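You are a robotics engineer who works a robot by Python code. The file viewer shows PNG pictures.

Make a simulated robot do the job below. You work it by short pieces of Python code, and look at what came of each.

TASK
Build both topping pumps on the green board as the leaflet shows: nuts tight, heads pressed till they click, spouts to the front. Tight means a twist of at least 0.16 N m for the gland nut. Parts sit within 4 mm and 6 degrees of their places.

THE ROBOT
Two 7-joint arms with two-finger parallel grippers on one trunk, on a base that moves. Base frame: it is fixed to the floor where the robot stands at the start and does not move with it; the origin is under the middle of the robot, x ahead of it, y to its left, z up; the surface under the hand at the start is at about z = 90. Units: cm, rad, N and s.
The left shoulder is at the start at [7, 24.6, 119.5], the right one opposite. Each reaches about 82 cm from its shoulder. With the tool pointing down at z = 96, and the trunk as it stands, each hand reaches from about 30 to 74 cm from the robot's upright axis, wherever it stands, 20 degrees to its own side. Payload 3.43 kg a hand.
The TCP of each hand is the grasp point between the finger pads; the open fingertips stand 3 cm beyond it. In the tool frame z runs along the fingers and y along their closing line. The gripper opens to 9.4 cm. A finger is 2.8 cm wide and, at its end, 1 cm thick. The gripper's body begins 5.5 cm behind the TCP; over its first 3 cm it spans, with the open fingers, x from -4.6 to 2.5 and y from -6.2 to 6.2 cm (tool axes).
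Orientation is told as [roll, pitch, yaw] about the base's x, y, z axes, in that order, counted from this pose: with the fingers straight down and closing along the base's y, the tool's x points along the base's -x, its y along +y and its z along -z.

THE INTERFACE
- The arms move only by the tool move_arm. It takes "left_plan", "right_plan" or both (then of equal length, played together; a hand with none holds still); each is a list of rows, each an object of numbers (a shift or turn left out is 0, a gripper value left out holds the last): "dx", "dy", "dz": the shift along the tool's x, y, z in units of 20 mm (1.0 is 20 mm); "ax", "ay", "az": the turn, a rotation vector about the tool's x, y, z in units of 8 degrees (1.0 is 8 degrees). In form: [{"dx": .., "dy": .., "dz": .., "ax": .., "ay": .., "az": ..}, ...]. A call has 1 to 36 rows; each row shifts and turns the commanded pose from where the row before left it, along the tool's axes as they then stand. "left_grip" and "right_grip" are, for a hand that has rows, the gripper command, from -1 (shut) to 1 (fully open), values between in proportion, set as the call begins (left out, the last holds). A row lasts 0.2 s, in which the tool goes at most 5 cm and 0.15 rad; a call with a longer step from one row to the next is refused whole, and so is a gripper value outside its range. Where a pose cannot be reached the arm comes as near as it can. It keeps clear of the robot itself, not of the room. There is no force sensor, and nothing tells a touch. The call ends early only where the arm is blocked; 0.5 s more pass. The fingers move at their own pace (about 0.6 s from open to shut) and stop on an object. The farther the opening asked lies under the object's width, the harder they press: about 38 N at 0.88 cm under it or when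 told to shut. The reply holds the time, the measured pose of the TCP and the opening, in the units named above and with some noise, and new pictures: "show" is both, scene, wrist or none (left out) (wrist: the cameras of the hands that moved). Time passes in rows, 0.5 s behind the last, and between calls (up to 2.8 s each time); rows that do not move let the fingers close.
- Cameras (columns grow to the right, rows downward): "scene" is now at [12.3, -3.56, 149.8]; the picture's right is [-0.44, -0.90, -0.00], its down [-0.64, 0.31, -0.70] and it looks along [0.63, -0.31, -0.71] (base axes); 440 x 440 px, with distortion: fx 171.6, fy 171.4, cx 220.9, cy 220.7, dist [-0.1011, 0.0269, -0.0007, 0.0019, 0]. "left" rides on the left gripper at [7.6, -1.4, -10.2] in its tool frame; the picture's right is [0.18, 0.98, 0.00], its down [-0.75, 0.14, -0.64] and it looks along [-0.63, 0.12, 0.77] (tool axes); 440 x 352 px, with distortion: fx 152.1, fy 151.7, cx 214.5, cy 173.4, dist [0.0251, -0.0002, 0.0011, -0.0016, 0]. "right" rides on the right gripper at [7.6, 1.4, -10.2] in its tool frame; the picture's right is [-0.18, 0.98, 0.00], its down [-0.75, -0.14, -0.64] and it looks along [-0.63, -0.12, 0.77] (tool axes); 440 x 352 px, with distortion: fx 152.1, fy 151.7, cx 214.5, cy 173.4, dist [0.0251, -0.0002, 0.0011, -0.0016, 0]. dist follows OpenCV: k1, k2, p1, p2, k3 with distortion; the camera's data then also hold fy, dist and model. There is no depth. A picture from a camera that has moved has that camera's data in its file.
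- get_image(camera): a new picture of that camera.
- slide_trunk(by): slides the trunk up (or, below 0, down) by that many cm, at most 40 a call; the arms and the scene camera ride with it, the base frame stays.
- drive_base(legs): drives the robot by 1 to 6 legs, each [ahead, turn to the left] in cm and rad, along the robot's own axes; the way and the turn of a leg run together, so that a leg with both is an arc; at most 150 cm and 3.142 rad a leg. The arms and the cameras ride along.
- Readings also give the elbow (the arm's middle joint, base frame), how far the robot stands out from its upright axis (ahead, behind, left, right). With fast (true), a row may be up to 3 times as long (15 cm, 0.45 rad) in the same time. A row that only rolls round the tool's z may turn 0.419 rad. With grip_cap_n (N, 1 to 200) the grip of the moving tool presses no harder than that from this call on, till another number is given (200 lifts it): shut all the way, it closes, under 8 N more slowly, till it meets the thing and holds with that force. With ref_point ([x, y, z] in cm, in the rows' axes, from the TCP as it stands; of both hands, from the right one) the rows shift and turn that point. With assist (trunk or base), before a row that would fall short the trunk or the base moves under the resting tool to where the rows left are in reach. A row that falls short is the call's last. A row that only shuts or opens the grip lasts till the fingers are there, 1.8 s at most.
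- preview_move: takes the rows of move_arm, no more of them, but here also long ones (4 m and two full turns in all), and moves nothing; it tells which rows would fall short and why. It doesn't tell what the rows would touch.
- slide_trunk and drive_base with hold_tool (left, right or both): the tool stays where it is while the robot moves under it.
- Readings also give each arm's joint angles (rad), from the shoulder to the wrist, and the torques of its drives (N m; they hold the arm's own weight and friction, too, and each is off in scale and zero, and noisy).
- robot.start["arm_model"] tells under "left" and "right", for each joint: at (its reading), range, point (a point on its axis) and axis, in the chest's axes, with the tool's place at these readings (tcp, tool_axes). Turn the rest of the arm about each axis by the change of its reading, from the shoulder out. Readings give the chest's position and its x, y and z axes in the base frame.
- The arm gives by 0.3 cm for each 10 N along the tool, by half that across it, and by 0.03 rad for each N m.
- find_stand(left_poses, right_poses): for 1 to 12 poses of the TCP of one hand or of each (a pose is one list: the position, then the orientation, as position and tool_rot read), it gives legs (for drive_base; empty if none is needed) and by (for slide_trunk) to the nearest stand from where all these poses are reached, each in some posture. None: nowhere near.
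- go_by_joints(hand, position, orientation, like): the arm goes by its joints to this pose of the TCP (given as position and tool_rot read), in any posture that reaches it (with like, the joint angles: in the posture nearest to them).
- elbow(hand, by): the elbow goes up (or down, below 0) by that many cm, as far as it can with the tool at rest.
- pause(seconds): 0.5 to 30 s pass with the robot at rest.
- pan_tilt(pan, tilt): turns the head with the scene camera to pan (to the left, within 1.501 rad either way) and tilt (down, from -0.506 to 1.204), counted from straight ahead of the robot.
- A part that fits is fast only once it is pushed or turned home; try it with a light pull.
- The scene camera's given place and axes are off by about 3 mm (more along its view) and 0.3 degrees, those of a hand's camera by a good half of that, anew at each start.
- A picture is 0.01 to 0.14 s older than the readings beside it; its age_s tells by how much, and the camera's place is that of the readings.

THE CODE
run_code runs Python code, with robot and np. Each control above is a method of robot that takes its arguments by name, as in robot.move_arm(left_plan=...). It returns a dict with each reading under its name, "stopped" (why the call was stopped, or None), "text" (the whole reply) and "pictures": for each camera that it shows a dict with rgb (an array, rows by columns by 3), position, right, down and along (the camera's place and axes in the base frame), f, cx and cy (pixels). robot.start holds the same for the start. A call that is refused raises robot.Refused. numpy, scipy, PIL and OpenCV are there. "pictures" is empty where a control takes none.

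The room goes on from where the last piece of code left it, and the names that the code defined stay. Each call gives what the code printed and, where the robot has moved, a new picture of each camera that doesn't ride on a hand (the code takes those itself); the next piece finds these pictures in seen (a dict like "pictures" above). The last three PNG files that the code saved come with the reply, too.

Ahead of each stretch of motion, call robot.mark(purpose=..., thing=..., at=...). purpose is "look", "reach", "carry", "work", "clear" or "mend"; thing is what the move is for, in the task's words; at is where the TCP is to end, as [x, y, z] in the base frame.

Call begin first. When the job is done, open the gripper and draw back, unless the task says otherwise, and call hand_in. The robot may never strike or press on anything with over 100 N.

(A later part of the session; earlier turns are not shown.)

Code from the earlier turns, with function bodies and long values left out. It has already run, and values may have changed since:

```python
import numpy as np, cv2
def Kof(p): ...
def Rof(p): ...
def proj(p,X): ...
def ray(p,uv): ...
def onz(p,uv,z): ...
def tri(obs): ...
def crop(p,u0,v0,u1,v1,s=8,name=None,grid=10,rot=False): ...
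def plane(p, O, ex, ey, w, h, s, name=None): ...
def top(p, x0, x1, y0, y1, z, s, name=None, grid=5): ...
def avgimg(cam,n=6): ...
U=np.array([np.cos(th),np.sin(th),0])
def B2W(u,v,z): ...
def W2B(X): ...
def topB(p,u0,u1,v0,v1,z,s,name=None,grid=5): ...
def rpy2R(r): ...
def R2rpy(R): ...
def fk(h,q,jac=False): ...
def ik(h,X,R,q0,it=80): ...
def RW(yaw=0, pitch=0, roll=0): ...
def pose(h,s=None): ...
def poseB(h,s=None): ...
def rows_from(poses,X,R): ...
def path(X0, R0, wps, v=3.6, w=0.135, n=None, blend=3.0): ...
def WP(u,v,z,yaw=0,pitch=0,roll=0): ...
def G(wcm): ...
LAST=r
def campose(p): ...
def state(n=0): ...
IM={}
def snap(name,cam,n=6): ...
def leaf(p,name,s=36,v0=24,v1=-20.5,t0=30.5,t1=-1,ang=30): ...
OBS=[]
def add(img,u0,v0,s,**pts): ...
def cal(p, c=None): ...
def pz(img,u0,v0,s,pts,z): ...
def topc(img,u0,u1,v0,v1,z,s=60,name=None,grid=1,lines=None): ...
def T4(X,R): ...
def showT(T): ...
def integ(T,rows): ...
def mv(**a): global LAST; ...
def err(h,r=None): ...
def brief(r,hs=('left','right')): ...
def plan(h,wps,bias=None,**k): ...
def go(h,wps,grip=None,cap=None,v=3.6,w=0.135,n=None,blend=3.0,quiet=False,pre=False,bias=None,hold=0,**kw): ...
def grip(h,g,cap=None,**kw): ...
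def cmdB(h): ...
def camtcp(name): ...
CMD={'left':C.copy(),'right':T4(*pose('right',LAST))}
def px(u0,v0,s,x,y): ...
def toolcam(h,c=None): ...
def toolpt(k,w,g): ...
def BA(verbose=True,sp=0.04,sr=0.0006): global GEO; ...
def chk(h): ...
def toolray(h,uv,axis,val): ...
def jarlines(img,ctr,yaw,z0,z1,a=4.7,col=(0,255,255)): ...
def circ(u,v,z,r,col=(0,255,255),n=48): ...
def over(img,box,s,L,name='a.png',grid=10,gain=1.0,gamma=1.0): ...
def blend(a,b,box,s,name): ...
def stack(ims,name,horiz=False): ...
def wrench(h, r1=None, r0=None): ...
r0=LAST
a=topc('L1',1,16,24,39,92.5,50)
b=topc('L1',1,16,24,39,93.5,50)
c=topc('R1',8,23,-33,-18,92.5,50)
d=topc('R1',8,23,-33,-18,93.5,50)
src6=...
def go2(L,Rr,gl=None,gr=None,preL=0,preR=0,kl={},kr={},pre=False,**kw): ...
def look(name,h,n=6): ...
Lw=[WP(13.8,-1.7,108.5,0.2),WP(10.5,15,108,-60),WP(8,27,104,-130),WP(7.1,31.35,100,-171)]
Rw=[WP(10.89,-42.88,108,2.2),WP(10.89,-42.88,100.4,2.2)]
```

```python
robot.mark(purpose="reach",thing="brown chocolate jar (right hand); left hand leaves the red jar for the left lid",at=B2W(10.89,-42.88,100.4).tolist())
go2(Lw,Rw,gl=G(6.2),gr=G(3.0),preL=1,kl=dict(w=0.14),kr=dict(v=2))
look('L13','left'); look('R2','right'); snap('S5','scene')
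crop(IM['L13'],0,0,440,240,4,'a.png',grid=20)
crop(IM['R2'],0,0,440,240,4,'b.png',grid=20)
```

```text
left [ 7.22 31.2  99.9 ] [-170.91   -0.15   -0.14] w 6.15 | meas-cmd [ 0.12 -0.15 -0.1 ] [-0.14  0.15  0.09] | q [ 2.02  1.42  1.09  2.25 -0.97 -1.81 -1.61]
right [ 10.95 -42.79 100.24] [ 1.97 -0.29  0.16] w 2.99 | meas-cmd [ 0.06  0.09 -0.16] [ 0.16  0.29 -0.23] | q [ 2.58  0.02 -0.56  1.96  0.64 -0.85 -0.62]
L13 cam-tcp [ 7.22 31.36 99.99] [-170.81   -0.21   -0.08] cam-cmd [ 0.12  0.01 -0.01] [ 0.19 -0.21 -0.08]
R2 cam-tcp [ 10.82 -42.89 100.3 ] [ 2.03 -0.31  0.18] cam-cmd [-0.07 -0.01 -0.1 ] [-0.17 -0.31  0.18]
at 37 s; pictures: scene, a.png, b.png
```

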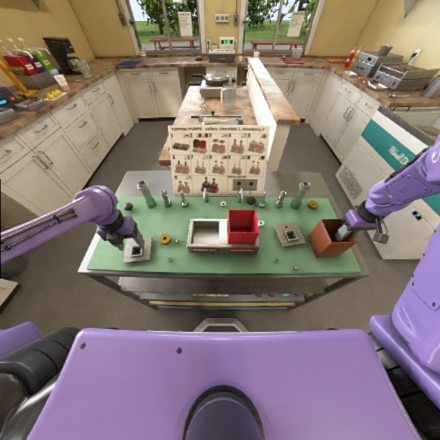

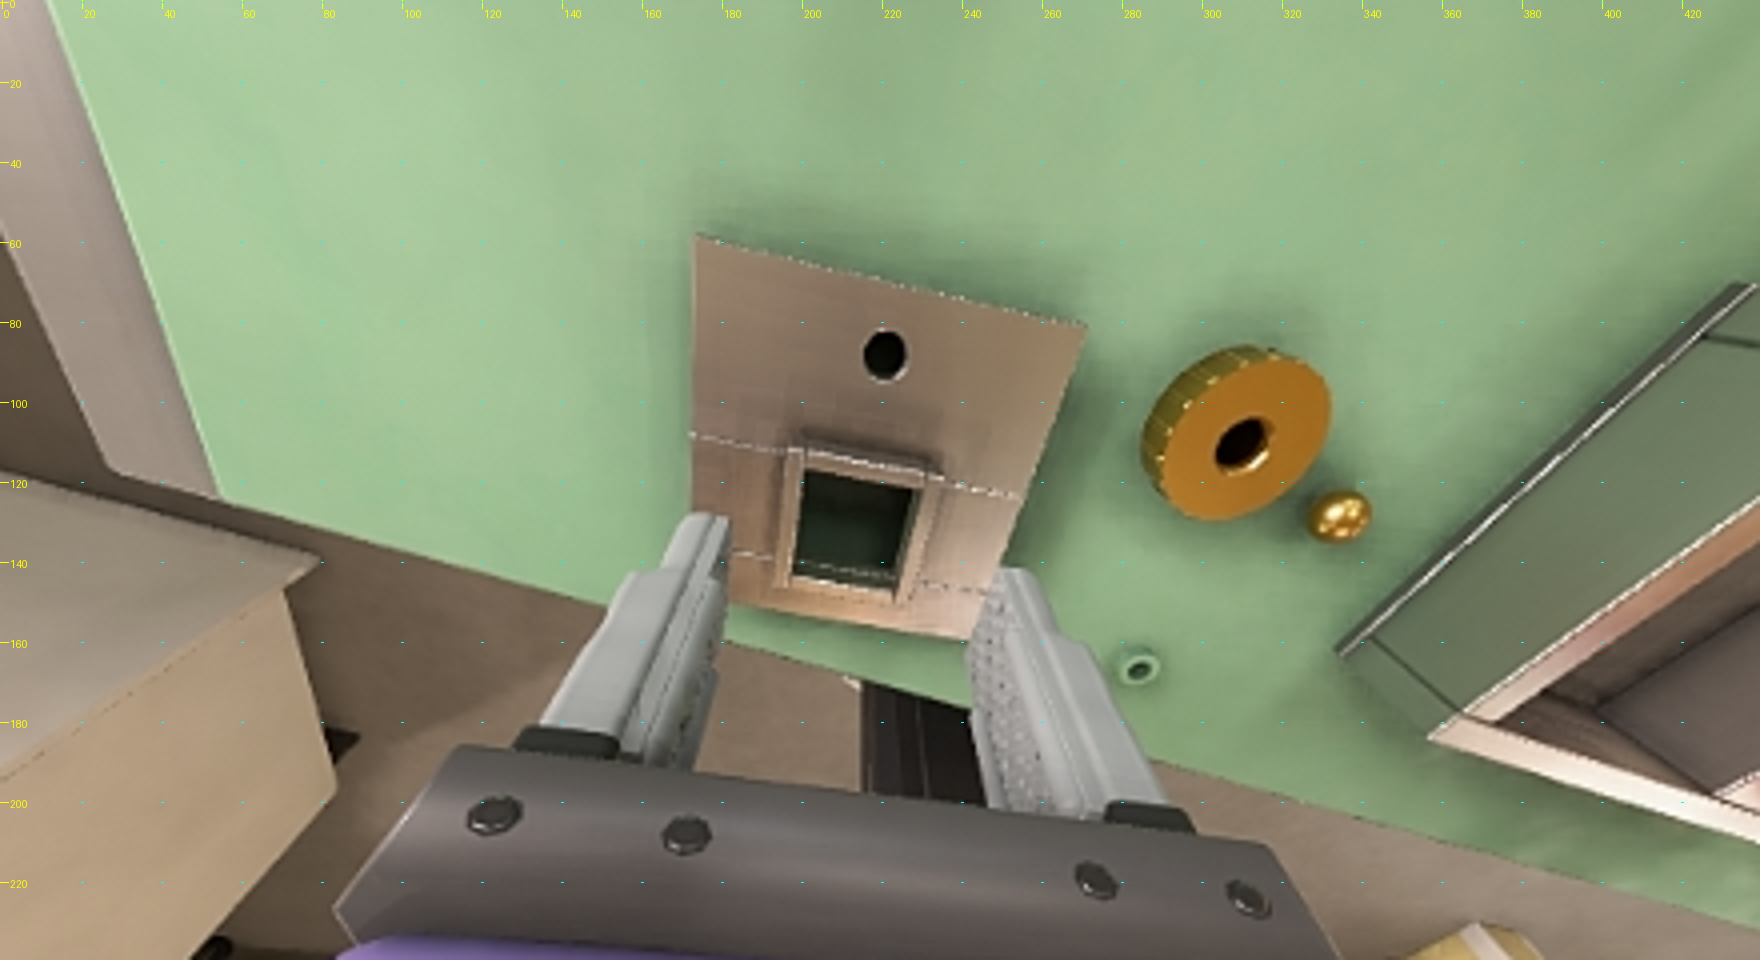

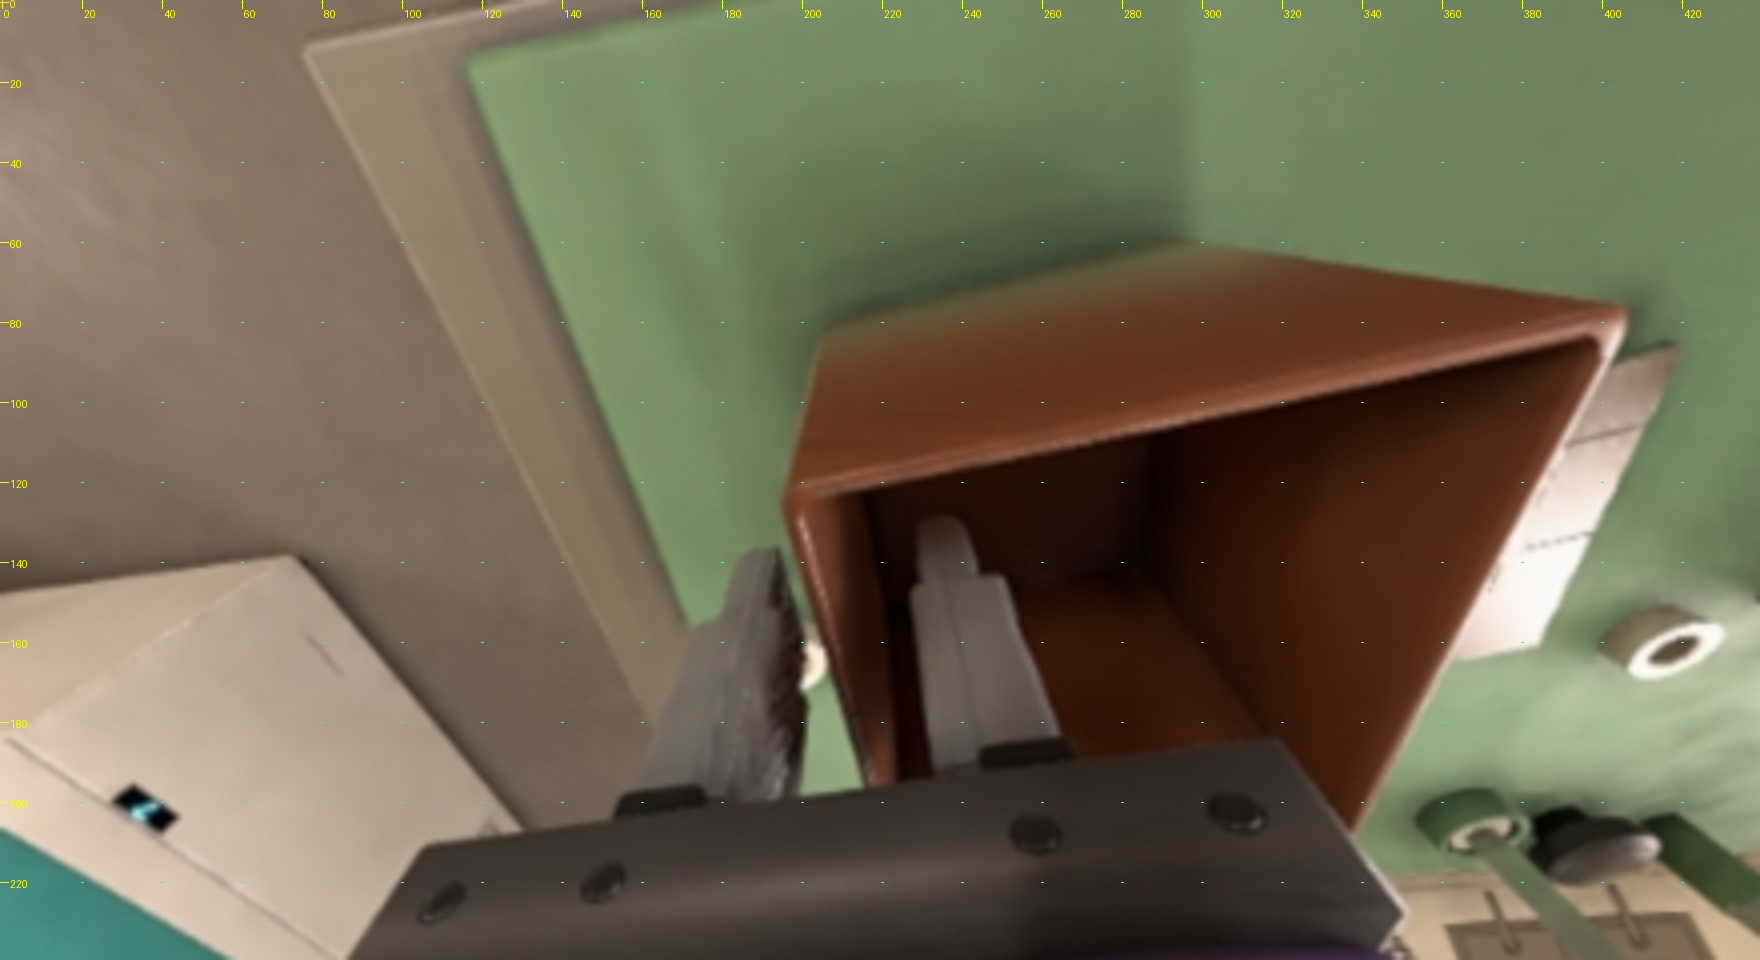

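```python
crop(IM['L13'],160,50,370,190,8,'a.png')
crop(IM['R2'],185,50,440,200,7,'b.png')
```

```text
at 37 s; pictures: a.png, b.png
```

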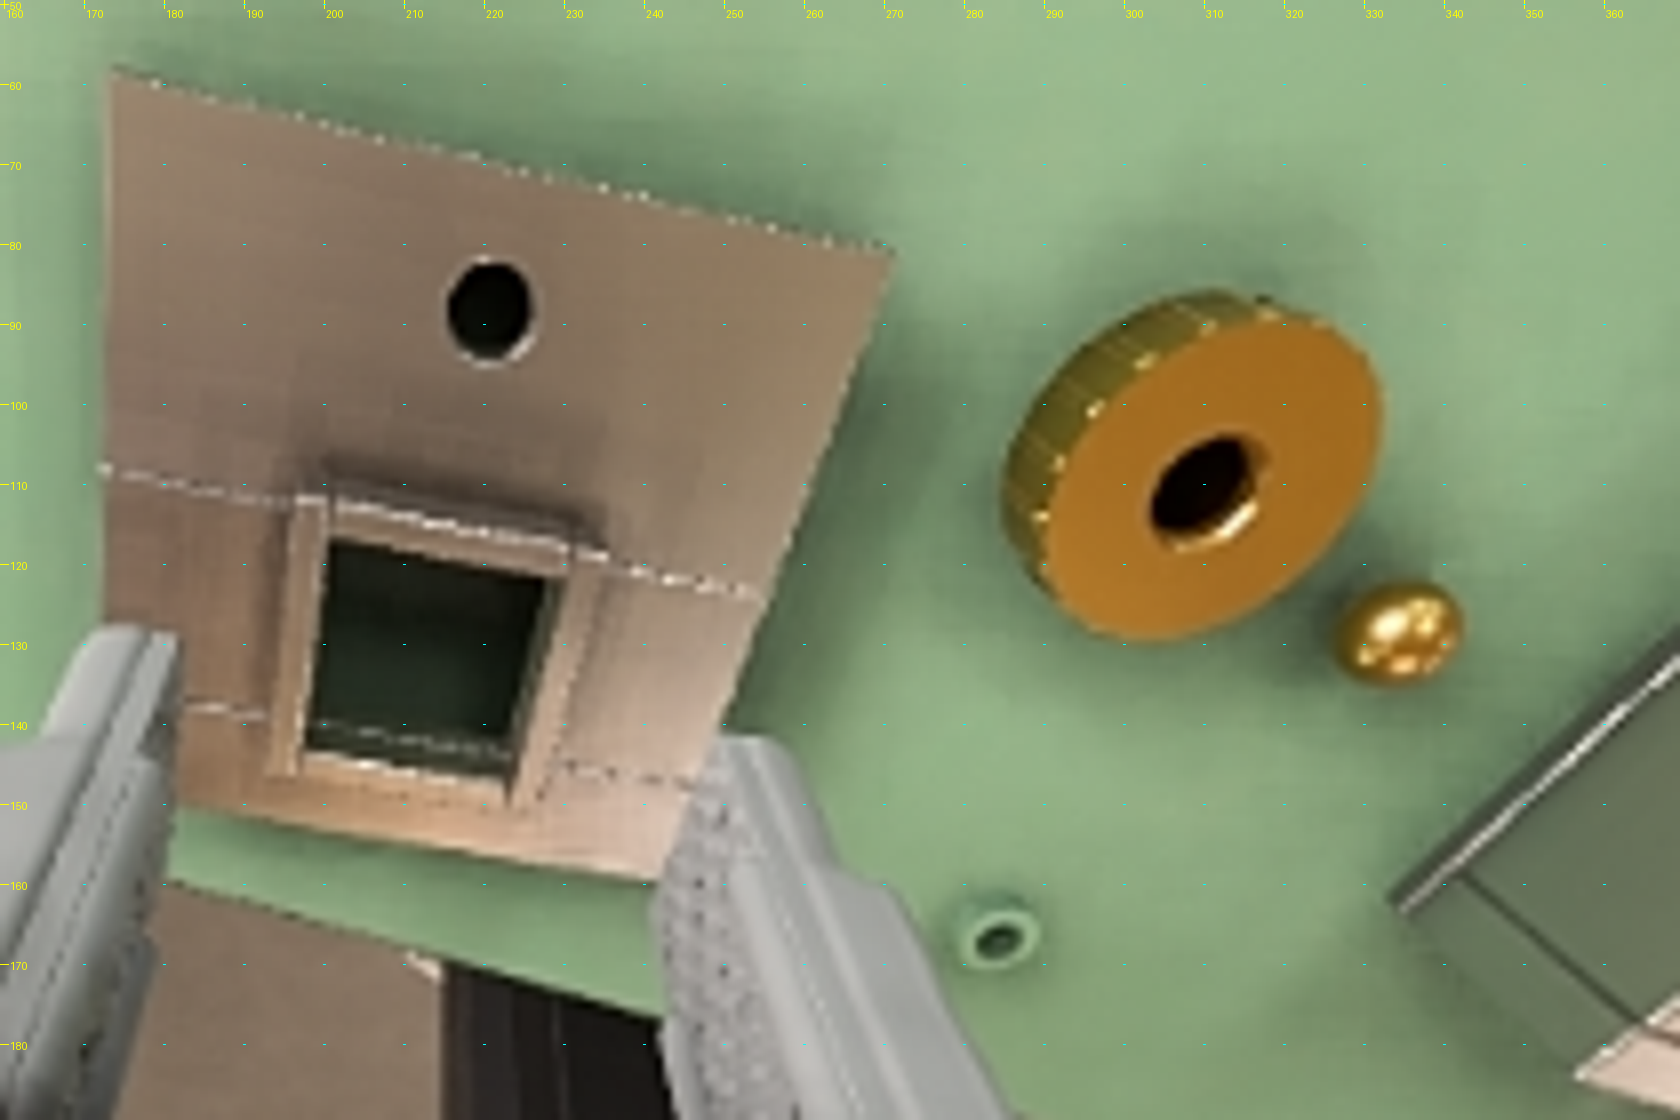

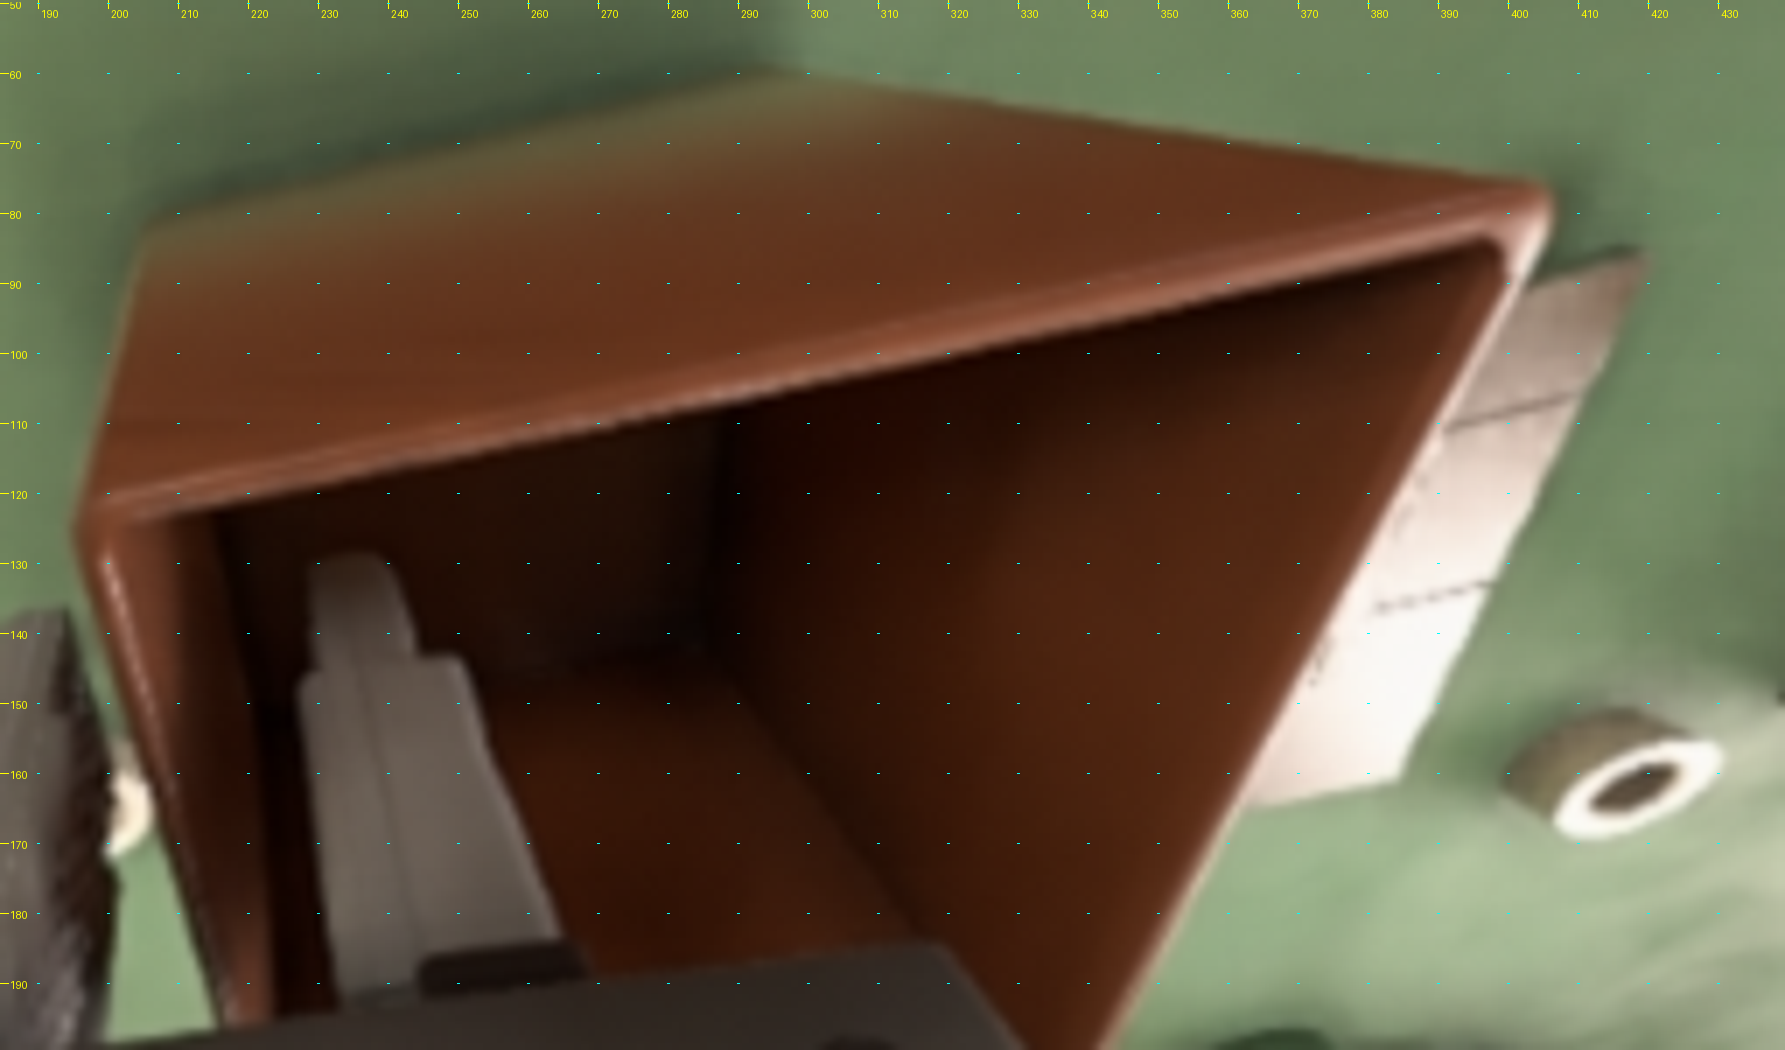

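```python
add('L13',160,50,8,lidL_BL=(106,65),lidL_BR=(897,251),lidL_h=(490,313),nutL=(1212,493),ballL=(1400,635),ringL=(999,937),railFL=(1573,1076),bossL_BL=(293,494),bossL_BR=(610,553),bossL_FL=(270,772),bossL_FR=(537,806))
add('R2',185,50,7,brFR=(68,517),brFL=(1562,190),brbFL=(775,63),brbFR=(146,233),lidR_FL=(1653,245),lidR_BL=(1399,777),colA=(1637,789))
add('R2',0,0,4,boardFR=(464,62))
add('L7',0,20,6,railFR=(727,143),lidR_FL=(317,151),lidR_BL=(163,622))
OBS[:]=[o for o in OBS if not (o[0]=='L7' and o[1]=='lidR_BL')]
OBS[:]=[o for o in OBS if not (o[0]=='L5' and o[1].startswith('red'))]
BA(['boss','lid','nut','col','ball','br','rail','board'],sp=0.06,sr=0.0008)
topc('R2',4,17,-45,-32,102.65,70,'b.png')
topc('L13',1,16,24,39,92.5,70,'a.png')
```

```text
left [ 0.011  0.023 -0.029] [-0.104  0.192  0.04 ] sd [0.022 0.065 0.081] [0.094 0.061 0.052] [  7.6   -1.41 -10.24]
right [0.045 0.074 0.303] [-0.367 -0.045  0.145] sd [0.022 0.065 0.08 ] [0.107 0.064 0.057] [  7.34   1.42 -10.02]
scene [ 0.013 -0.102 -0.071] [ 0.075  0.018 -0.071] sd [0.141 0.163 0.103] [0.135 0.098 0.064] 
geo [ 2.44 -6.51  3.93  2.16  1.32 -1.25  2.98  0.09] tool res [0.1 0.  0.1 0.2 0.2 0.1 0.3 2.3 0.3 0.3 2.7 0.1 0.2 0.2 0.2 0.4 0.3 0.9 1.6]
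railFR [  7.88 -12.42  96.03] sd [0.05 0.04 0.11] L1:0.1 R1:0.5 S1:0.4 L0:0.1 R0:0.1 S0:0.6 L7:0.1
railFL [ 7.84 12.51 96.2 ] sd [0.05 0.05 0.11] L1:0.2 S1:0.7 L0:0.2 R0:0.1 L13:0.1
railBL [19.74 12.59 96.22] sd [0.13 0.08 0.23] L1:0.2 S1:0.1 S0:0.3
railBR [ 19.76 -12.42  96.2 ] sd [0.07 0.05 0.12] L1:0.5 R1:0.2 S1:0.2 L0:1.2 R0:0.2
colA [ 20.73 -15.26  92.35] sd [0.07 0.05 0.12] L1:0.2 R1:0.3 S1:0.2 R0:0.4 R2:0.2
nutL [12.82 22.03 92.91] sd [0.05 0.05 0.11] L1:0.2 S1:0.1 L0:0.2 R0:0.1 S0:0.1 L13:0.1
ballL [12.   17.24 92.13] sd [0.05 0.05 0.11] L1:0.1 S1:0.3 R0:0.1 S0:0.2 L13:0.0
lidL_FR [ 4.24 25.9  92.53] sd [0.06 0.07 0.14] L1:0.3 S1:0.1 L0:0.4 R0:0.3 S0:0.3
lidL_FL [ 2.73 35.59 92.51] sd [0.06 0.08 0.14] L1:0.1 S1:0.2 L0:0.5 R0:0.1 S0:0.3
lidL_BL [12.3  37.16 92.67] sd [0.04 0.04 0.12] L1:0.4 S1:0.6 L0:1.1 L4:0.0 L5:0.0 L13:0.4
lidL_BR [13.82 27.61 92.59] sd [0.04 0.05 0.12] L1:0.2 S1:0.4 L0:0.9 R0:0.9 S0:0.4 L4:0.1 L13:0.1
lidL_h [11.53 32.1  92.62] sd [0.04 0.04 0.11] L1:0.3 S1:0.3 L0:0.5 R0:0.3 S0:0.3 L4:0.1 L5:0.1 L13:0.5
boardBL [35.99 49.96 91.19] sd [0.14 0.08 0.18] L1:0.1 L4:0.1
lidR_FR [ 11.55 -31.36  92.36] sd [0.07 0.2  0.3 ] L1:0.0 S1:0.0
lidR_FL [  9.98 -21.71  92.44] sd [0.05 0.05 0.11] L1:0.3 R1:0.6 S1:0.5 R0:0.4 R2:0.2 L7:0.0
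lidR_BL [ 19.58 -20.12  92.54] sd [0.07 0.05 0.12] L1:0.3 R1:0.1 S1:0.3 R0:0.3 R2:0.0
lidR_BR [ 21.16 -29.87  92.4 ] sd [0.12 0.28 0.4 ] L1:0.2 S1:0.3
lidR_h [ 18.85 -25.26  92.45] sd [0.07 0.06 0.14] L1:0.1 R1:0.1 S1:0.1 R0:0.3
nutR [ 31.15 -40.29  92.7 ] sd [0.11 0.12 0.18] L1:0.0 R1:0.0 S1:0.1
boardBR [ 36.47 -50.04  90.94] sd [0.13 0.18 0.2 ] L1:0.0 R1:0.0 S1:0.1
brBL [ 15.27 -33.8  102.39] sd [0.07 0.21 0.24] L1:0.0 S1:0.0
brbBL [ 15.18 -33.7   90.96] sd [0.08 0.25 0.35] L1:0.1 S1:0.3
brFR [  6.34 -43.24 102.62] sd [0.06 0.06 0.13] R1:1.2 S1:0.3 R0:0.2 S0:0.2 R2:0.3
brFL [  5.85 -33.85 102.62] sd [0.05 0.05 0.11] R1:0.2 S1:0.7 R0:0.3 R2:0.1
brBR [ 15.66 -42.81 102.58] sd [0.09 0.09 0.15] R1:0.1 S1:0.2 R0:0.2
brbFL [  5.79 -34.02  91.47] sd [0.06 0.05 0.13] R1:0.8 S1:0.4 R0:0.1 S0:0.4 R2:0.3
brbFR [  7.39 -43.61  85.  ] sd [0.4  0.33 3.09] R1:0.0 R2:0.0
boardFR [  0.38 -49.94  90.88] sd [0.07 0.08 0.16] R1:0.2 S1:0.2 R0:0.2 S0:0.4 R2:0.2
ballR [  1.79 -25.33  92.01] sd [0.06 0.06 0.14] R1:0.1 S1:0.1 R0:0.1 S0:0.2
colB [30.84 -0.01 92.22] sd [0.09 0.06 0.14] R1:0.0 L1:0.2 S1:0.2 L0:0.1 S0:0.0
boardFL [ 0.14 49.71 91.14] sd [0.25 0.23 0.37] S1:0.0 S0:0.0
bossL_FR [ 5.29 28.95 93.36] sd [0.06 0.05 0.13] L1:0.8 S1:0.3 L13:0.4
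bossL_FL [ 4.62 33.13 93.5 ] sd [0.06 0.05 0.13] L1:0.5 S1:0.6 L13:0.3
bossL_BL [ 8.81 33.9  93.53] sd [0.05 0.05 0.15] L1:0.8 S1:0.7 L13:0.3
bossL_BR [ 9.52 29.64 93.62] sd [0.05 0.05 0.13] L1:0.3 S1:0.3 L13:0.1
bossR_FR [ 12.62 -28.31  93.1 ] sd [0.07 0.06 0.15] L1:0.0 R1:0.0
bossR_FL [ 11.91 -24.16  93.42] sd [0.06 0.06 0.14] L1:0.2 R1:0.1
bossR_BL [ 16.25 -23.45  93.4 ] sd [0.07 0.06 0.15] L1:0.3 R1:0.3
bossR_BR [ 16.98 -27.7   93.28] sd [0.07 0.07 0.15] L1:0.0 R1:0.0
at 37 s; pictures: b.png, a.png
```

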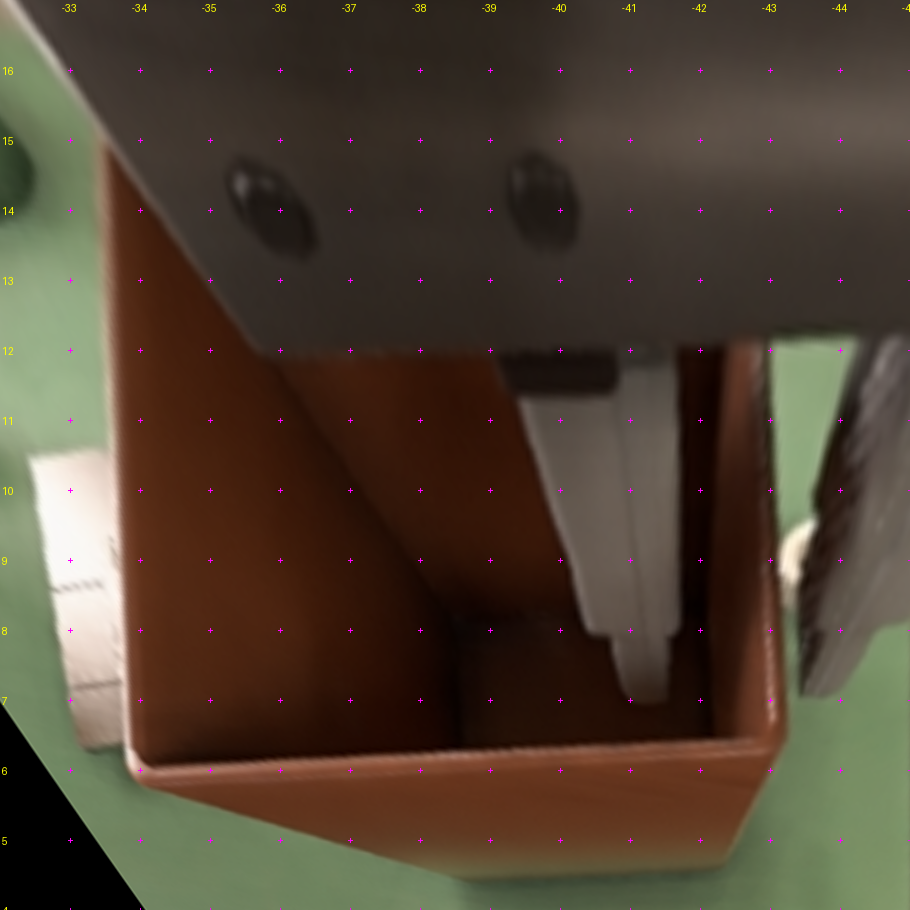

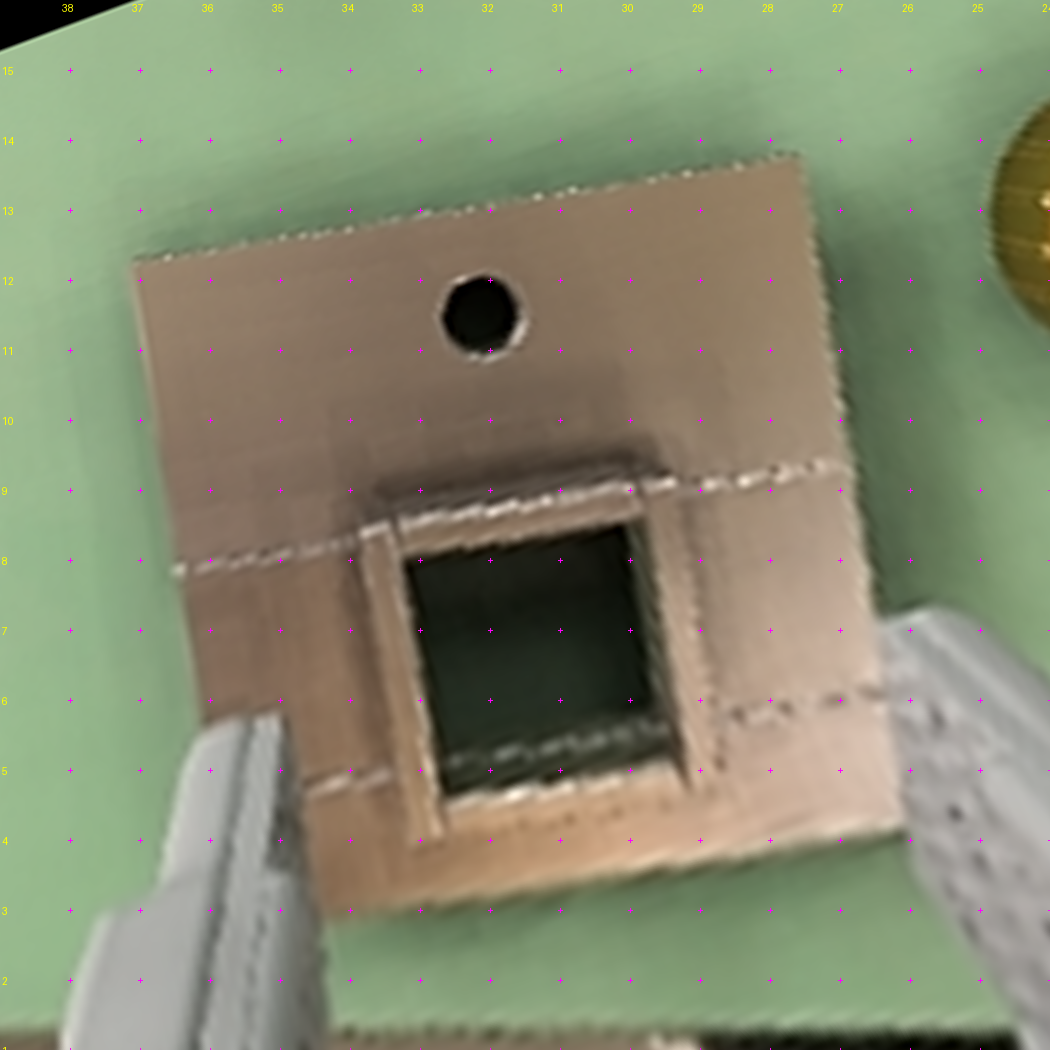

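```python
OBS[:]=[o for o in OBS if o[1]!='brbFR']
grip('right',-1,cap=30)
look('R3','right')
W=[WP(10.9,-42.5,105,2.2),WP(12,-28,114.3,1.5),WP(13.76,1.92,114.3,0.25),WP(13.76,1.92,106.0,0.25)]
rr=go('right',W,pre=True)
if 'every row' in rr['text']:
    robot.mark(purpose="carry",thing="brown chocolate jar",at=B2W(13.76,1.92,100.8).tolist())
    go('right',W)
    look('R4','right'); snap('S6','scene')
    blend('R3','R4',(160,20,440,220),5,'b.png')
    a=topc('R4',7,12,-3,13,96.1,100); b=topc('R4',7,12,-3,13,camtcp('R4')[0][2]-9.2,100); stack([a,b],'a.png')
```

```text
right [ 10.98 -42.78 100.23] [ 2.14 -0.29  0.1 ] w 0.7 | meas-cmd [ 0.09  0.1  -0.17] [ 0.1   0.29 -0.06] | q [ 2.57  0.02 -0.56  1.96  0.64 -0.85 -0.62]
R3 cam-tcp [ 10.84 -42.89 100.29] [ 2.07 -0.34  0.07] cam-cmd [-0.05 -0.01 -0.11] [-0.13 -0.34  0.07]
18 right hand would fall short: row 8, 9, 10, 11, 12, 13, 14, 15 (row 8: the arm would meet the robot's body; short by 3.6 cm and 0.0 rad; another posture of the arm reaches the last pose; with assist the robot looks for a place from which the rows are in reach)
at 38 s; pictures: scene
```

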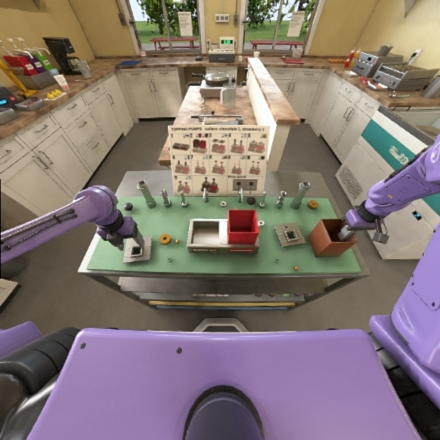

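```python
print(LAST['text'])
def chestT(r=None):
    r=r or LAST; return T4(np.array(r['chest position']),np.array(r['chest axes']).T)
def toChest(X,R):
    T=np.linalg.inv(chestT())@T4(X,R); return T[:3,3],T[:3,:3]
def nullwalk(h,q,steps=40,d=0.06):
    X,R=fk(h,q); out=[]
    for sgn in (1,-1):
        qq=np.array(q,float); prev=None; L=[]
        for i in range(steps):
            J=fk(h,qq,True)[2]; n=np.linalg.svd(J)[2][-1]
            if prev is None: n=n*np.sign(n[2])*sgn
            elif n@prev<0: n=-n
            prev=n; qq,e=ik(h,X,R,qq+d*n*2)
            L.append(qq.copy())
        out.append(L)
    return out
q=np.array(LAST['right_joint angles'])
a,b=nullwalk('right',q,24)
for qq in b[:8][::-2]+[q]+a[1::2]: print(np.round(qq,2),np.round(fk('right',qq,True)[3][3],1))
```

```text
time_s: 38.1
left_position: [61.35, -0.38, 99.9]
left_tool_rot: [0.002, -0.003, 3.044]
left_gripper_width: 6.15
left_joint angles: [2.018, 1.419, 1.089, 2.25, -0.972, -1.813, -1.609]
left_joint torques: [9.92, -2.92, 6.81, 0.31, -0.13, -0.03, 0.19]
left_elbow: [42.58, 27.64, 121.12]
right_position: [46.09, -72.87, 100.23]
right_tool_rot: [0.002, 0.005, -0.221]
right_gripper_width: 0.7
right_joint angles: [2.574, 0.019, -0.562, 1.96, 0.642, -0.85, -0.621]
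right_joint torques: [8.31, -5.71, -2.34, -5.48, 0.02, -0.04, -0.14]
right_elbow: [33.22, -52.27, 142.44]
right joints allow a turn about the tool's z of: [3.84, -3.491]
trunk travel left (down, up): [-77.5, 6.5]
robot x, y, heading: [15.86, -20.21, -0.249]
stands out: [49.1, 27.2, 59.9, 49.6]
chest position: [16.11, -20.3, 119.49]
chest axes: [[0.9693, -0.246, -0.0001], [0.246, 0.9693, -0.0001], [0.0001, 0.0001, 1.0]]
head pan, tilt: [-0.002, 0.949]
[ 2.29 -0.32 -0.85  1.96  1.31 -1.15 -0.92] [ 29.5 -17.7  17.1]
[ 2.37 -0.24 -0.76  1.96  1.15 -1.06 -0.87] [ 28.4 -19.8  19.1]
[ 2.45 -0.15 -0.69  1.96  0.99 -0.97 -0.81] [ 27.2 -22.1  20.8]
[ 2.52 -0.07 -0.62  1.96  0.82 -0.9  -0.72] [ 25.9 -24.4  22.1]
[ 2.57  0.02 -0.56  1.96  0.64 -0.85 -0.62] [ 24.6 -26.7  23.1]
[ 2.62  0.1  -0.51  1.96  0.47 -0.82 -0.51] [ 23.4 -29.1  23.6]
[ 2.67  0.19 -0.47  1.96  0.29 -0.8  -0.38] [ 22.1 -31.3  23.9]
[ 2.71  0.27 -0.42  1.96  0.12 -0.8  -0.25] [ 20.9 -33.6  23.9]
[ 2.75  0.36 -0.38  1.96 -0.04 -0.82 -0.11] [ 19.6 -35.9  23.6]
[ 2.79  0.46 -0.34  1.96 -0.2  -0.85  0.03] [ 18.4 -38.3  23. ]
[ 2.83  0.56 -0.31  1.96 -0.35 -0.91  0.16] [ 17.  -40.7  22.1]
[ 2.87  0.67 -0.27  1.96 -0.49 -0.98  0.3 ] [ 15.7 -43.2  20.6]
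[ 2.91  0.79 -0.23  1.96 -0.61 -1.08  0.42] [ 14.3 -45.7  18.7]
[ 2.95  0.9  -0.19  1.96 -0.7  -1.18  0.52] [ 13.2 -47.7  16.6]
[ 2.95  0.9  -0.19  1.96 -0.7  -1.18  0.52] [ 13.2 -47.7  16.6]
[ 2.95  0.9  -0.19  1.96 -0.7  -1.18  0.52] [ 13.2 -47.7  16.6]
[ 2.95  0.9  -0.19  1.96 -0.7  -1.18  0.52] [ 13.2 -47.7  16.6]
at 38 s; pictures: none, as the robot has not moved
```

```python
def ikB(h,wp,q0):
    X,R=toChest(*wp); return ik(h,X,R,q0)
def fkB(h,q):
    T=chestT()@T4(*fk(h,q)); return T
def track(h,wps,q0,n=10):
    X,R=CMD[h][:3,3],CMD[h][:3,:3]; q=q0
    for P in path(X,R,wps): q,e=ikB(h,P,q)
    return q
qa=track('right',[WP(11,-41,113,2.2)],q)
for like in [[2.4,0.05,0.8,1.5,-0.2,-1.5,1.35],[2.6,-0.1,0.6,1.55,0,-1.4,1.2]]:
  qb,e=ikB('right',WP(13.76,1.92,115,0.25),like)
  print(np.round(qa,2),np.round(qb,2),e)
  for t in np.linspace(0,1,11):
    qq=qa+(qb-qa)*t; T=fkB('right',qq)
    cs=np.array([(T@np.array([x,y,9.25,1]))[:3] for x in(-4.7,4.7) for y in(-.15,9.25)])
    print(round(t,1),*showT(T),'jar low',round(cs[:,2].min(),1),'v',np.round([W2B(cs)[:,1].min(),W2B(cs)[:,1].max()],1),'elbow',np.round(fk('right',qq,True)[3][3],1))
```

```text
[ 2.82 -0.13 -0.6   1.91  0.67 -1.24 -0.41] [ 2.52  0.09  0.9   1.58 -0.12 -1.49  1.4 ] 1.0955940071321764e-06
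0.0 [ 11. -41. 113.] [ 2.2  0.  -0. ] jar low 103.7 v [-41.3 -31.6] elbow [ 18.5 -22.5  26.7]
0.1 [ 12.59 -36.92 111.22] [ 3.05 -4.61 -0.1 ] jar low 101.6 v [-37.3 -27.5] elbow [ 19.5 -22.7  26.2]
0.2 [ 13.81 -32.69 109.75] [ 3.84 -8.26 -0.96] jar low 99.9 v [-33.3 -23.3] elbow [ 20.4 -22.9  25.8]
0.3 [ 14.7  -28.33 108.65] [  4.51 -10.78  -2.27] jar low 98.5 v [-29.2 -19.1] elbow [ 21.3 -23.1  25.3]
0.4 [ 15.28 -23.88 107.96] [  5.   -12.1   -3.72] jar low 97.5 v [-25.  -14.9] elbow [ 22.  -23.3  24.9]
0.5 [ 15.59 -19.37 107.74] [  5.3  -12.22  -5.  ] jar low 97.1 v [-20.8 -10.6] elbow [ 22.7 -23.5  24.5]
0.6 [ 15.65 -14.85 108.03] [  5.34 -11.23  -5.78] jar low 97.3 v [-16.4  -6.2] elbow [ 23.4 -23.7  24. ]
0.7 [ 15.47 -10.38 108.87] [ 5.03 -9.29 -5.82] jar low 98.2 v [-11.9  -1.7] elbow [ 24.  -23.9  23.6]
0.8 [ 15.08  -6.03 110.29] [ 4.2  -6.61 -4.93] jar low 99.9 v [-7.3  2.7] elbow [ 24.5 -24.2  23.3]
0.9 [ 14.5   -1.9  112.33] [ 2.67 -3.44 -2.99] jar low 102.4 v [-2.7  7.1] elbow [ 25.  -24.5  22.9]
1.0 [ 13.76   1.92 115.  ] [0.25 0.   0.  ] jar low 105.7 v [ 1.7 11.2] elbow [ 25.4 -24.8  22.6]
[ 2.82 -0.13 -0.6   1.91  0.67 -1.24 -0.41] [ 2.66 -0.05  0.73  1.58  0.1  -1.4   1.2 ] 7.857470809191013e-07
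0.0 [ 11. -41. 113.] [ 2.2  0.  -0. ] jar low 103.7 v [-41.3 -31.6] elbow [ 18.5 -22.5  26.7]
0.1 [ 12.9  -37.21 112.04] [ 2.6  -2.67 -0.24] jar low 102.6 v [-37.6 -27.8] elbow [ 19.1 -22.4  26.4]
0.2 [ 14.45 -33.2  111.24] [ 2.95 -4.75 -0.85] jar low 101.5 v [-33.7 -23.9] elbow [ 19.6 -22.3  26.1]
0.3 [ 15.65 -29.   110.65] [ 3.2  -6.18 -1.67] jar low 100.7 v [-29.7 -19.8] elbow [ 20.1 -22.1  25.9]
0.4 [ 16.49 -24.65 110.29] [ 3.35 -6.92 -2.52] jar low 100.2 v [-25.5 -15.6] elbow [ 20.6 -22.   25.6]
0.5 [ 16.95 -20.19 110.21] [ 3.38 -6.99 -3.23] jar low 100.0 v [-21.1 -11.2] elbow [ 20.9 -21.8  25.4]
0.6 [ 17.04 -15.66 110.44] [ 3.26 -6.44 -3.66] jar low 100.2 v [-16.7  -6.8] elbow [ 21.3 -21.7  25.2]
0.7 [ 16.76 -11.13 111.  ] [ 2.96 -5.35 -3.65] jar low 100.8 v [-12.1  -2.3] elbow [ 21.6 -21.5  25. ]
0.8 [ 16.11  -6.64 111.94] [ 2.4  -3.82 -3.08] jar low 101.9 v [-7.5  2.3] elbow [ 21.8 -21.4  24.8]
0.9 [ 15.1   -2.27 113.27] [ 1.53 -2.   -1.88] jar low 103.6 v [-2.8  6.8] elbow [ 22.1 -21.3  24.7]
1.0 [ 13.76   1.92 115.  ] [0.25 0.   0.  ] jar low 105.7 v [ 1.7 11.2] elbow [ 22.2 -21.2  24.6]
at 38 s; pictures: none, as the robot has not moved
```

```python
qa=track('right',[WP(11,-42.5,107,2.2)],q)
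for tgt,like in [((12,-25,115,1),[2.6,0.5,0.7,1.7,-0.4,-1.6,1.0]),((12,-25,115,1),[2.8,0.5,0.4,1.8,-0.3,-1.4,.8])]:
  qb,e=ikB('right',WP(*tgt),like)
  print(np.round(qa,2),np.round(qb,2),e)
  for t in np.linspace(0,1,11):
    qq=qa+(qb-qa)*t; T=fkB('right',qq)
    cs=np.array([(T@np.array([x,y,9.25,1]))[:3] for x in(-4.7,4.7) for y in(-.15,9.25)])
    print(round(t,1),*showT(T),'jar low',round(cs[:,2].min(),1),'v',np.round([W2B(cs)[:,1].min(),W2B(cs)[:,1].max()],1),'elbow',np.round(fk('right',qq,True)[3][3],1))
```

```text
[ 2.71 -0.06 -0.6   1.94  0.65 -1.05 -0.52] [ 2.84  0.8   0.51  1.99 -0.38 -1.63  1.15] 1.614173209952255e-05
0.0 [ 11.  -42.5 107. ] [ 2.2  0.  -0. ] jar low 97.7 v [-42.8 -33.1] elbow [ 21.4 -24.6  25.3]
0.1 [ 10.17 -39.3  105.21] [ 2.13 -5.48  4.63] jar low 95.6 v [-38.9 -29.2] elbow [ 21.2 -26.8  25.3]
0.2 [  9.42 -36.29 104.21] [  2.94 -10.46   7.74] jar low 94.4 v [-35.4 -25.6] elbow [ 20.8 -29.   25.2]
0.3 [  8.83 -33.57 103.9 ] [  4.24 -14.62   9.32] jar low 93.9 v [-32.6 -22.6] elbow [ 20.4 -31.2  25. ]
0.4 [  8.47 -31.21 104.16] [  5.62 -17.56   9.51] jar low 94.1 v [-30.3 -20.1] elbow [ 20.  -33.3  24.6]
0.5 [  8.38 -29.24 104.92] [  6.72 -18.96   8.6 ] jar low 94.8 v [-28.5 -18.2] elbow [ 19.4 -35.3  24.1]
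0.6 [  8.59 -27.66 106.1 ] [  7.27 -18.61   6.97] jar low 96.0 v [-27.3 -16.8] elbow [ 18.8 -37.3  23.4]
0.7 [  9.1  -26.45 107.68] [  7.11 -16.42   5.01] jar low 97.6 v [-26.4 -15.9] elbow [ 18.1 -39.2  22.6]
0.8 [  9.89 -25.6  109.68] [  6.1  -12.48   3.06] jar low 99.7 v [-25.8 -15.4] elbow [ 17.3 -41.   21.7]
0.9 [ 10.89 -25.11 112.11] [ 4.12 -6.93  1.35] jar low 102.4 v [-25.4 -15.3] elbow [ 16.5 -42.8  20.6]
1.0 [ 12. -25. 115.] [1. 0. 0.] jar low 105.8 v [-25.2 -15.7] elbow [ 15.7 -44.5  19.4]
[ 2.71 -0.06 -0.6   1.94  0.65 -1.05 -0.52] [ 2.95  0.63  0.34  1.99 -0.27 -1.48  0.96] 3.5822952759086477e-06
0.0 [ 11.  -42.5 107. ] [ 2.2  0.  -0. ] jar low 97.7 v [-42.8 -33.1] elbow [ 21.4 -24.6  25.3]
0.1 [ 10.52 -39.87 105.9 ] [ 1.74 -3.82  3.51] jar low 96.4 v [-39.6 -29.9] elbow [ 20.9 -26.4  25.5]
0.2 [ 10.12 -37.34 105.33] [ 1.87 -7.25  5.97] jar low 95.6 v [-36.7 -27. ] elbow [ 20.3 -28.1  25.6]
0.3 [  9.84 -34.99 105.24] [  2.38 -10.09   7.37] jar low 95.4 v [-34.1 -24.4] elbow [ 19.7 -29.8  25.7]
0.4 [  9.68 -32.86 105.58] [  3.03 -12.14   7.79] jar low 95.6 v [-32.  -22.2] elbow [ 19.  -31.5  25.6]
0.5 [  9.68 -30.97 106.29] [  3.62 -13.18   7.36] jar low 96.3 v [-30.2 -20.3] elbow [ 18.3 -33.1  25.4]
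0.6 [  9.85 -29.32 107.36] [  3.98 -13.06   6.29] jar low 97.4 v [-28.8 -18.8] elbow [ 17.6 -34.7  25.2]
0.7 [ 10.19 -27.91 108.75] [  3.98 -11.68   4.81] jar low 98.8 v [-27.6 -17.6] elbow [ 16.8 -36.3  24.8]
0.8 [ 10.68 -26.72 110.48] [ 3.53 -9.02  3.14] jar low 100.6 v [-26.7 -16.7] elbow [ 16.  -37.9  24.3]
0.9 [ 11.3  -25.75 112.56] [ 2.57 -5.1   1.48] jar low 102.9 v [-25.9 -16.1] elbow [ 15.2 -39.4  23.7]
1.0 [ 12. -25. 115.] [ 1.  0. -0.] jar low 105.7 v [-25.2 -15.7] elbow [ 14.4 -40.8  23. ]
at 38 s; pictures: none, as the robot has not moved
```

```python
robot.mark(purpose="carry",thing="brown chocolate jar",at=B2W(13.76,1.92,100.8).tolist())
W=[WP(10.9,-42.5,105,2.2),WP(12,-28,114.3,1.5)]
go('right',W)
q=np.array(LAST['right_joint angles'])
a,b=nullwalk('right',q,30)
for qq in b[:8][::-2]+[q]+a[1::2]: print(np.round(qq,2),np.round(fk('right',qq,True)[3][3],1))
print(LAST['right_elbow'])
```

```text
right [ 12.2  -28.01 114.23] [ 1.51 -0.06 -0.  ] w 0.69 | meas-cmd [ 0.2  -0.01 -0.07] [-0.    0.06  0.01] | q [ 2.96 -0.29 -0.28  1.99  0.72 -1.27 -0.08]
[ 2.93 -0.38 -0.34  1.99  0.84 -1.31 -0.15] [ 15.4 -14.7  26.1]
[ 2.93 -0.38 -0.34  1.99  0.84 -1.31 -0.15] [ 15.4 -14.7  26.1]
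[ 2.93 -0.38 -0.34  1.99  0.84 -1.31 -0.15] [ 15.4 -14.7  26.1]
[ 2.93 -0.38 -0.34  1.99  0.84 -1.31 -0.15] [ 15.4 -14.7  26.1]
[ 2.96 -0.29 -0.28  1.99  0.72 -1.27 -0.08] [ 14.7 -17.2  27.1]
[ 2.95 -0.34 -0.31  1.99  0.79 -1.29 -0.12] [ 15.1 -15.8  26.5]
[ 2.95 -0.34 -0.31  1.99  0.79 -1.29 -0.12] [ 15.1 -15.8  26.5]
[ 2.95 -0.34 -0.31  1.99  0.79 -1.29 -0.12] [ 15.1 -15.8  26.5]
[ 2.95 -0.34 -0.31  1.99  0.79 -1.29 -0.12] [ 15.1 -15.8  26.5]
[ 2.95 -0.34 -0.31  1.99  0.79 -1.29 -0.12] [ 15.1 -15.8  26.5]
[ 2.95 -0.34 -0.31  1.99  0.79 -1.29 -0.12] [ 15.1 -15.8  26.5]
[ 2.95 -0.34 -0.31  1.99  0.79 -1.29 -0.12] [ 15.1 -15.8  26.5]
[ 2.95 -0.34 -0.31  1.99  0.79 -1.29 -0.12] [ 15.1 -15.8  26.5]
[ 2.95 -0.34 -0.31  1.99  0.79 -1.29 -0.12] [ 15.1 -15.8  26.5]
[ 2.95 -0.34 -0.31  1.99  0.79 -1.29 -0.12] [ 15.1 -15.8  26.5]
[ 2.95 -0.34 -0.31  1.99  0.79 -1.29 -0.12] [ 15.1 -15.8  26.5]
[ 2.95 -0.34 -0.31  1.99  0.79 -1.29 -0.12] [ 15.1 -15.8  26.5]
[ 2.95 -0.34 -0.31  1.99  0.79 -1.29 -0.12] [ 15.1 -15.8  26.5]
[ 2.95 -0.34 -0.31  1.99  0.79 -1.29 -0.12] [ 15.1 -15.8  26.5]
[ 2.95 -0.34 -0.31  1.99  0.79 -1.29 -0.12] [ 15.1 -15.8  26.5]
[26.16, -40.86, 146.6]
at 40 s; pictures: scene
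```

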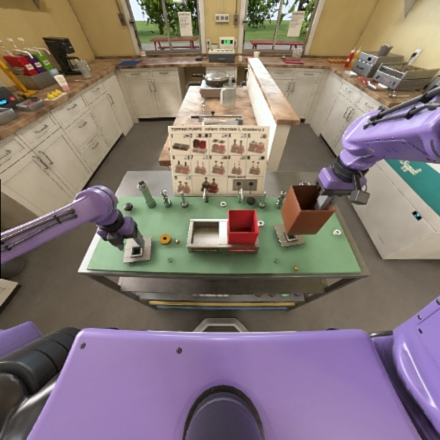

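```python
def simj(h,qa,qb,box=None):
    lo=[];tilt=[]
    for t in np.linspace(0,1,11):
        qq=qa+(qb-qa)*t; T=fkB(h,qq)
        cs=np.array([(T@np.array([x,y,9.25,1]))[:3] for x in(-4.7,4.7) for y in(-.15,9.25)])
        lo.append((round(cs[:,2].min(),1),round(W2B(cs)[:,1].max()))); tilt.append(np.degrees(np.arccos(-T[2,2])))
    print(np.round(qb,2),'elbow',np.round(fk(h,qb,True)[3][3],1),'maxtilt',round(max(tilt),1),[(float(a),b) for a,b in lo])
for tgt in [(13.76,1.92,116,.25),(13,-8,117,.5),(13,-14,117,1)]:
    for like in [[2.8,-0.1,0.5,1.6,0.2,-1.4,1.0],[2.6,0.1,0.8,1.6,-0.1,-1.5,1.3]]:
        qb,e=ikB('right',WP(*tgt),like); print(tgt,end=' '); simj('right',q,qb)
r_=go('right',[WP(13.76,1.92,114.3,0.25),WP(13.76,1.92,106.0,0.25)],pre=True)
r_=go('right',[WP(17,-15,114.3,0.25),WP(13.76,1.92,114.3,0.25),WP(13.76,1.92,106.0,0.25)],pre=True)
```

```text
(13.76, 1.92, 116, 0.25) code46:7: RuntimeWarning: invalid value encountered in arccos
  lo.append((round(cs[:,2].min(),1),round(W2B(cs)[:,1].max()))); tilt.append(np.degrees(np.arccos(-T[2,2])))
[ 2.76 -0.16  0.61  1.56  0.3  -1.4   1.07] elbow [ 19.7 -18.2  25.4] maxtilt 5.1 [(104.9, -19), (104.2, -16), (103.6, -13), (103.1, -11), (102.9, -8), (102.8, -5), (103.1, -2), (103.5, 2), (104.3, 5), (105.4, 8), (106.7, 11)]
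(13.76, 1.92, 116, 0.25) [ 2.58  0.04  0.85  1.56 -0.03 -1.49  1.35] elbow [ 24.2 -23.6  23.5] maxtilt 11.1 [(104.9, -19), (103.0, -16), (101.6, -13), (100.4, -10), (99.8, -7), (99.5, -4), (99.8, -1), (100.6, 2), (102.1, 5), (104.1, 8), (106.8, 11)]
(13, -8, 117, 0.5) [ 2.88  0.05  0.49  1.79  0.21 -1.36  0.93] elbow [ 16.9 -24.6  27.4] maxtilt 5.3 [(104.9, -19), (104.2, -17), (103.6, -15), (103.3, -13), (103.2, -11), (103.3, -9), (103.6, -7), (104.3, -5), (105.1, -3), (106.3, -1), (107.7, 1)]
(13, -8, 117, 0.5) [ 2.7   0.31  0.75  1.79 -0.12 -1.49  1.26] elbow [ 21.1 -31.5  24.5] maxtilt 12.3 [(104.9, -19), (103.0, -16), (101.7, -14), (100.8, -12), (100.3, -10), (100.3, -8), (100.7, -6), (101.7, -4), (103.1, -2), (105.1, 0), (107.7, 1)]
(13, -14, 117, 1) [ 2.93  0.16  0.39  1.87  0.13 -1.36  0.84] elbow [ 15.6 -28.1  27.6] maxtilt 5.6 [(104.9, -19), (104.2, -17), (103.7, -16), (103.4, -14), (103.4, -13), (103.5, -11), (103.9, -10), (104.5, -9), (105.3, -7), (106.4, -6), (107.7, -5)]
(13, -14, 117, 1) [ 2.75  0.46  0.66  1.87 -0.18 -1.52  1.19] elbow [ 19.3 -35.8  23.9] maxtilt 13.0 [(104.9, -19), (103.1, -17), (101.8, -15), (101.0, -13), (100.7, -11), (100.8, -10), (101.3, -9), (102.1, -7), (103.5, -6), (105.3, -5), (107.7, -5)]
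12 right hand would fall short: row 1, 2, 3, 4, 5, 6, 7, 8, 9 (row 1: the arm would meet the robot's body; short by 0.8 cm and 0.0 rad; another posture of the arm reaches the last pose; with assist the robot looks for a place from which the rows are in reach)
12 every row is in reach
at 40 s; pictures: scene
```

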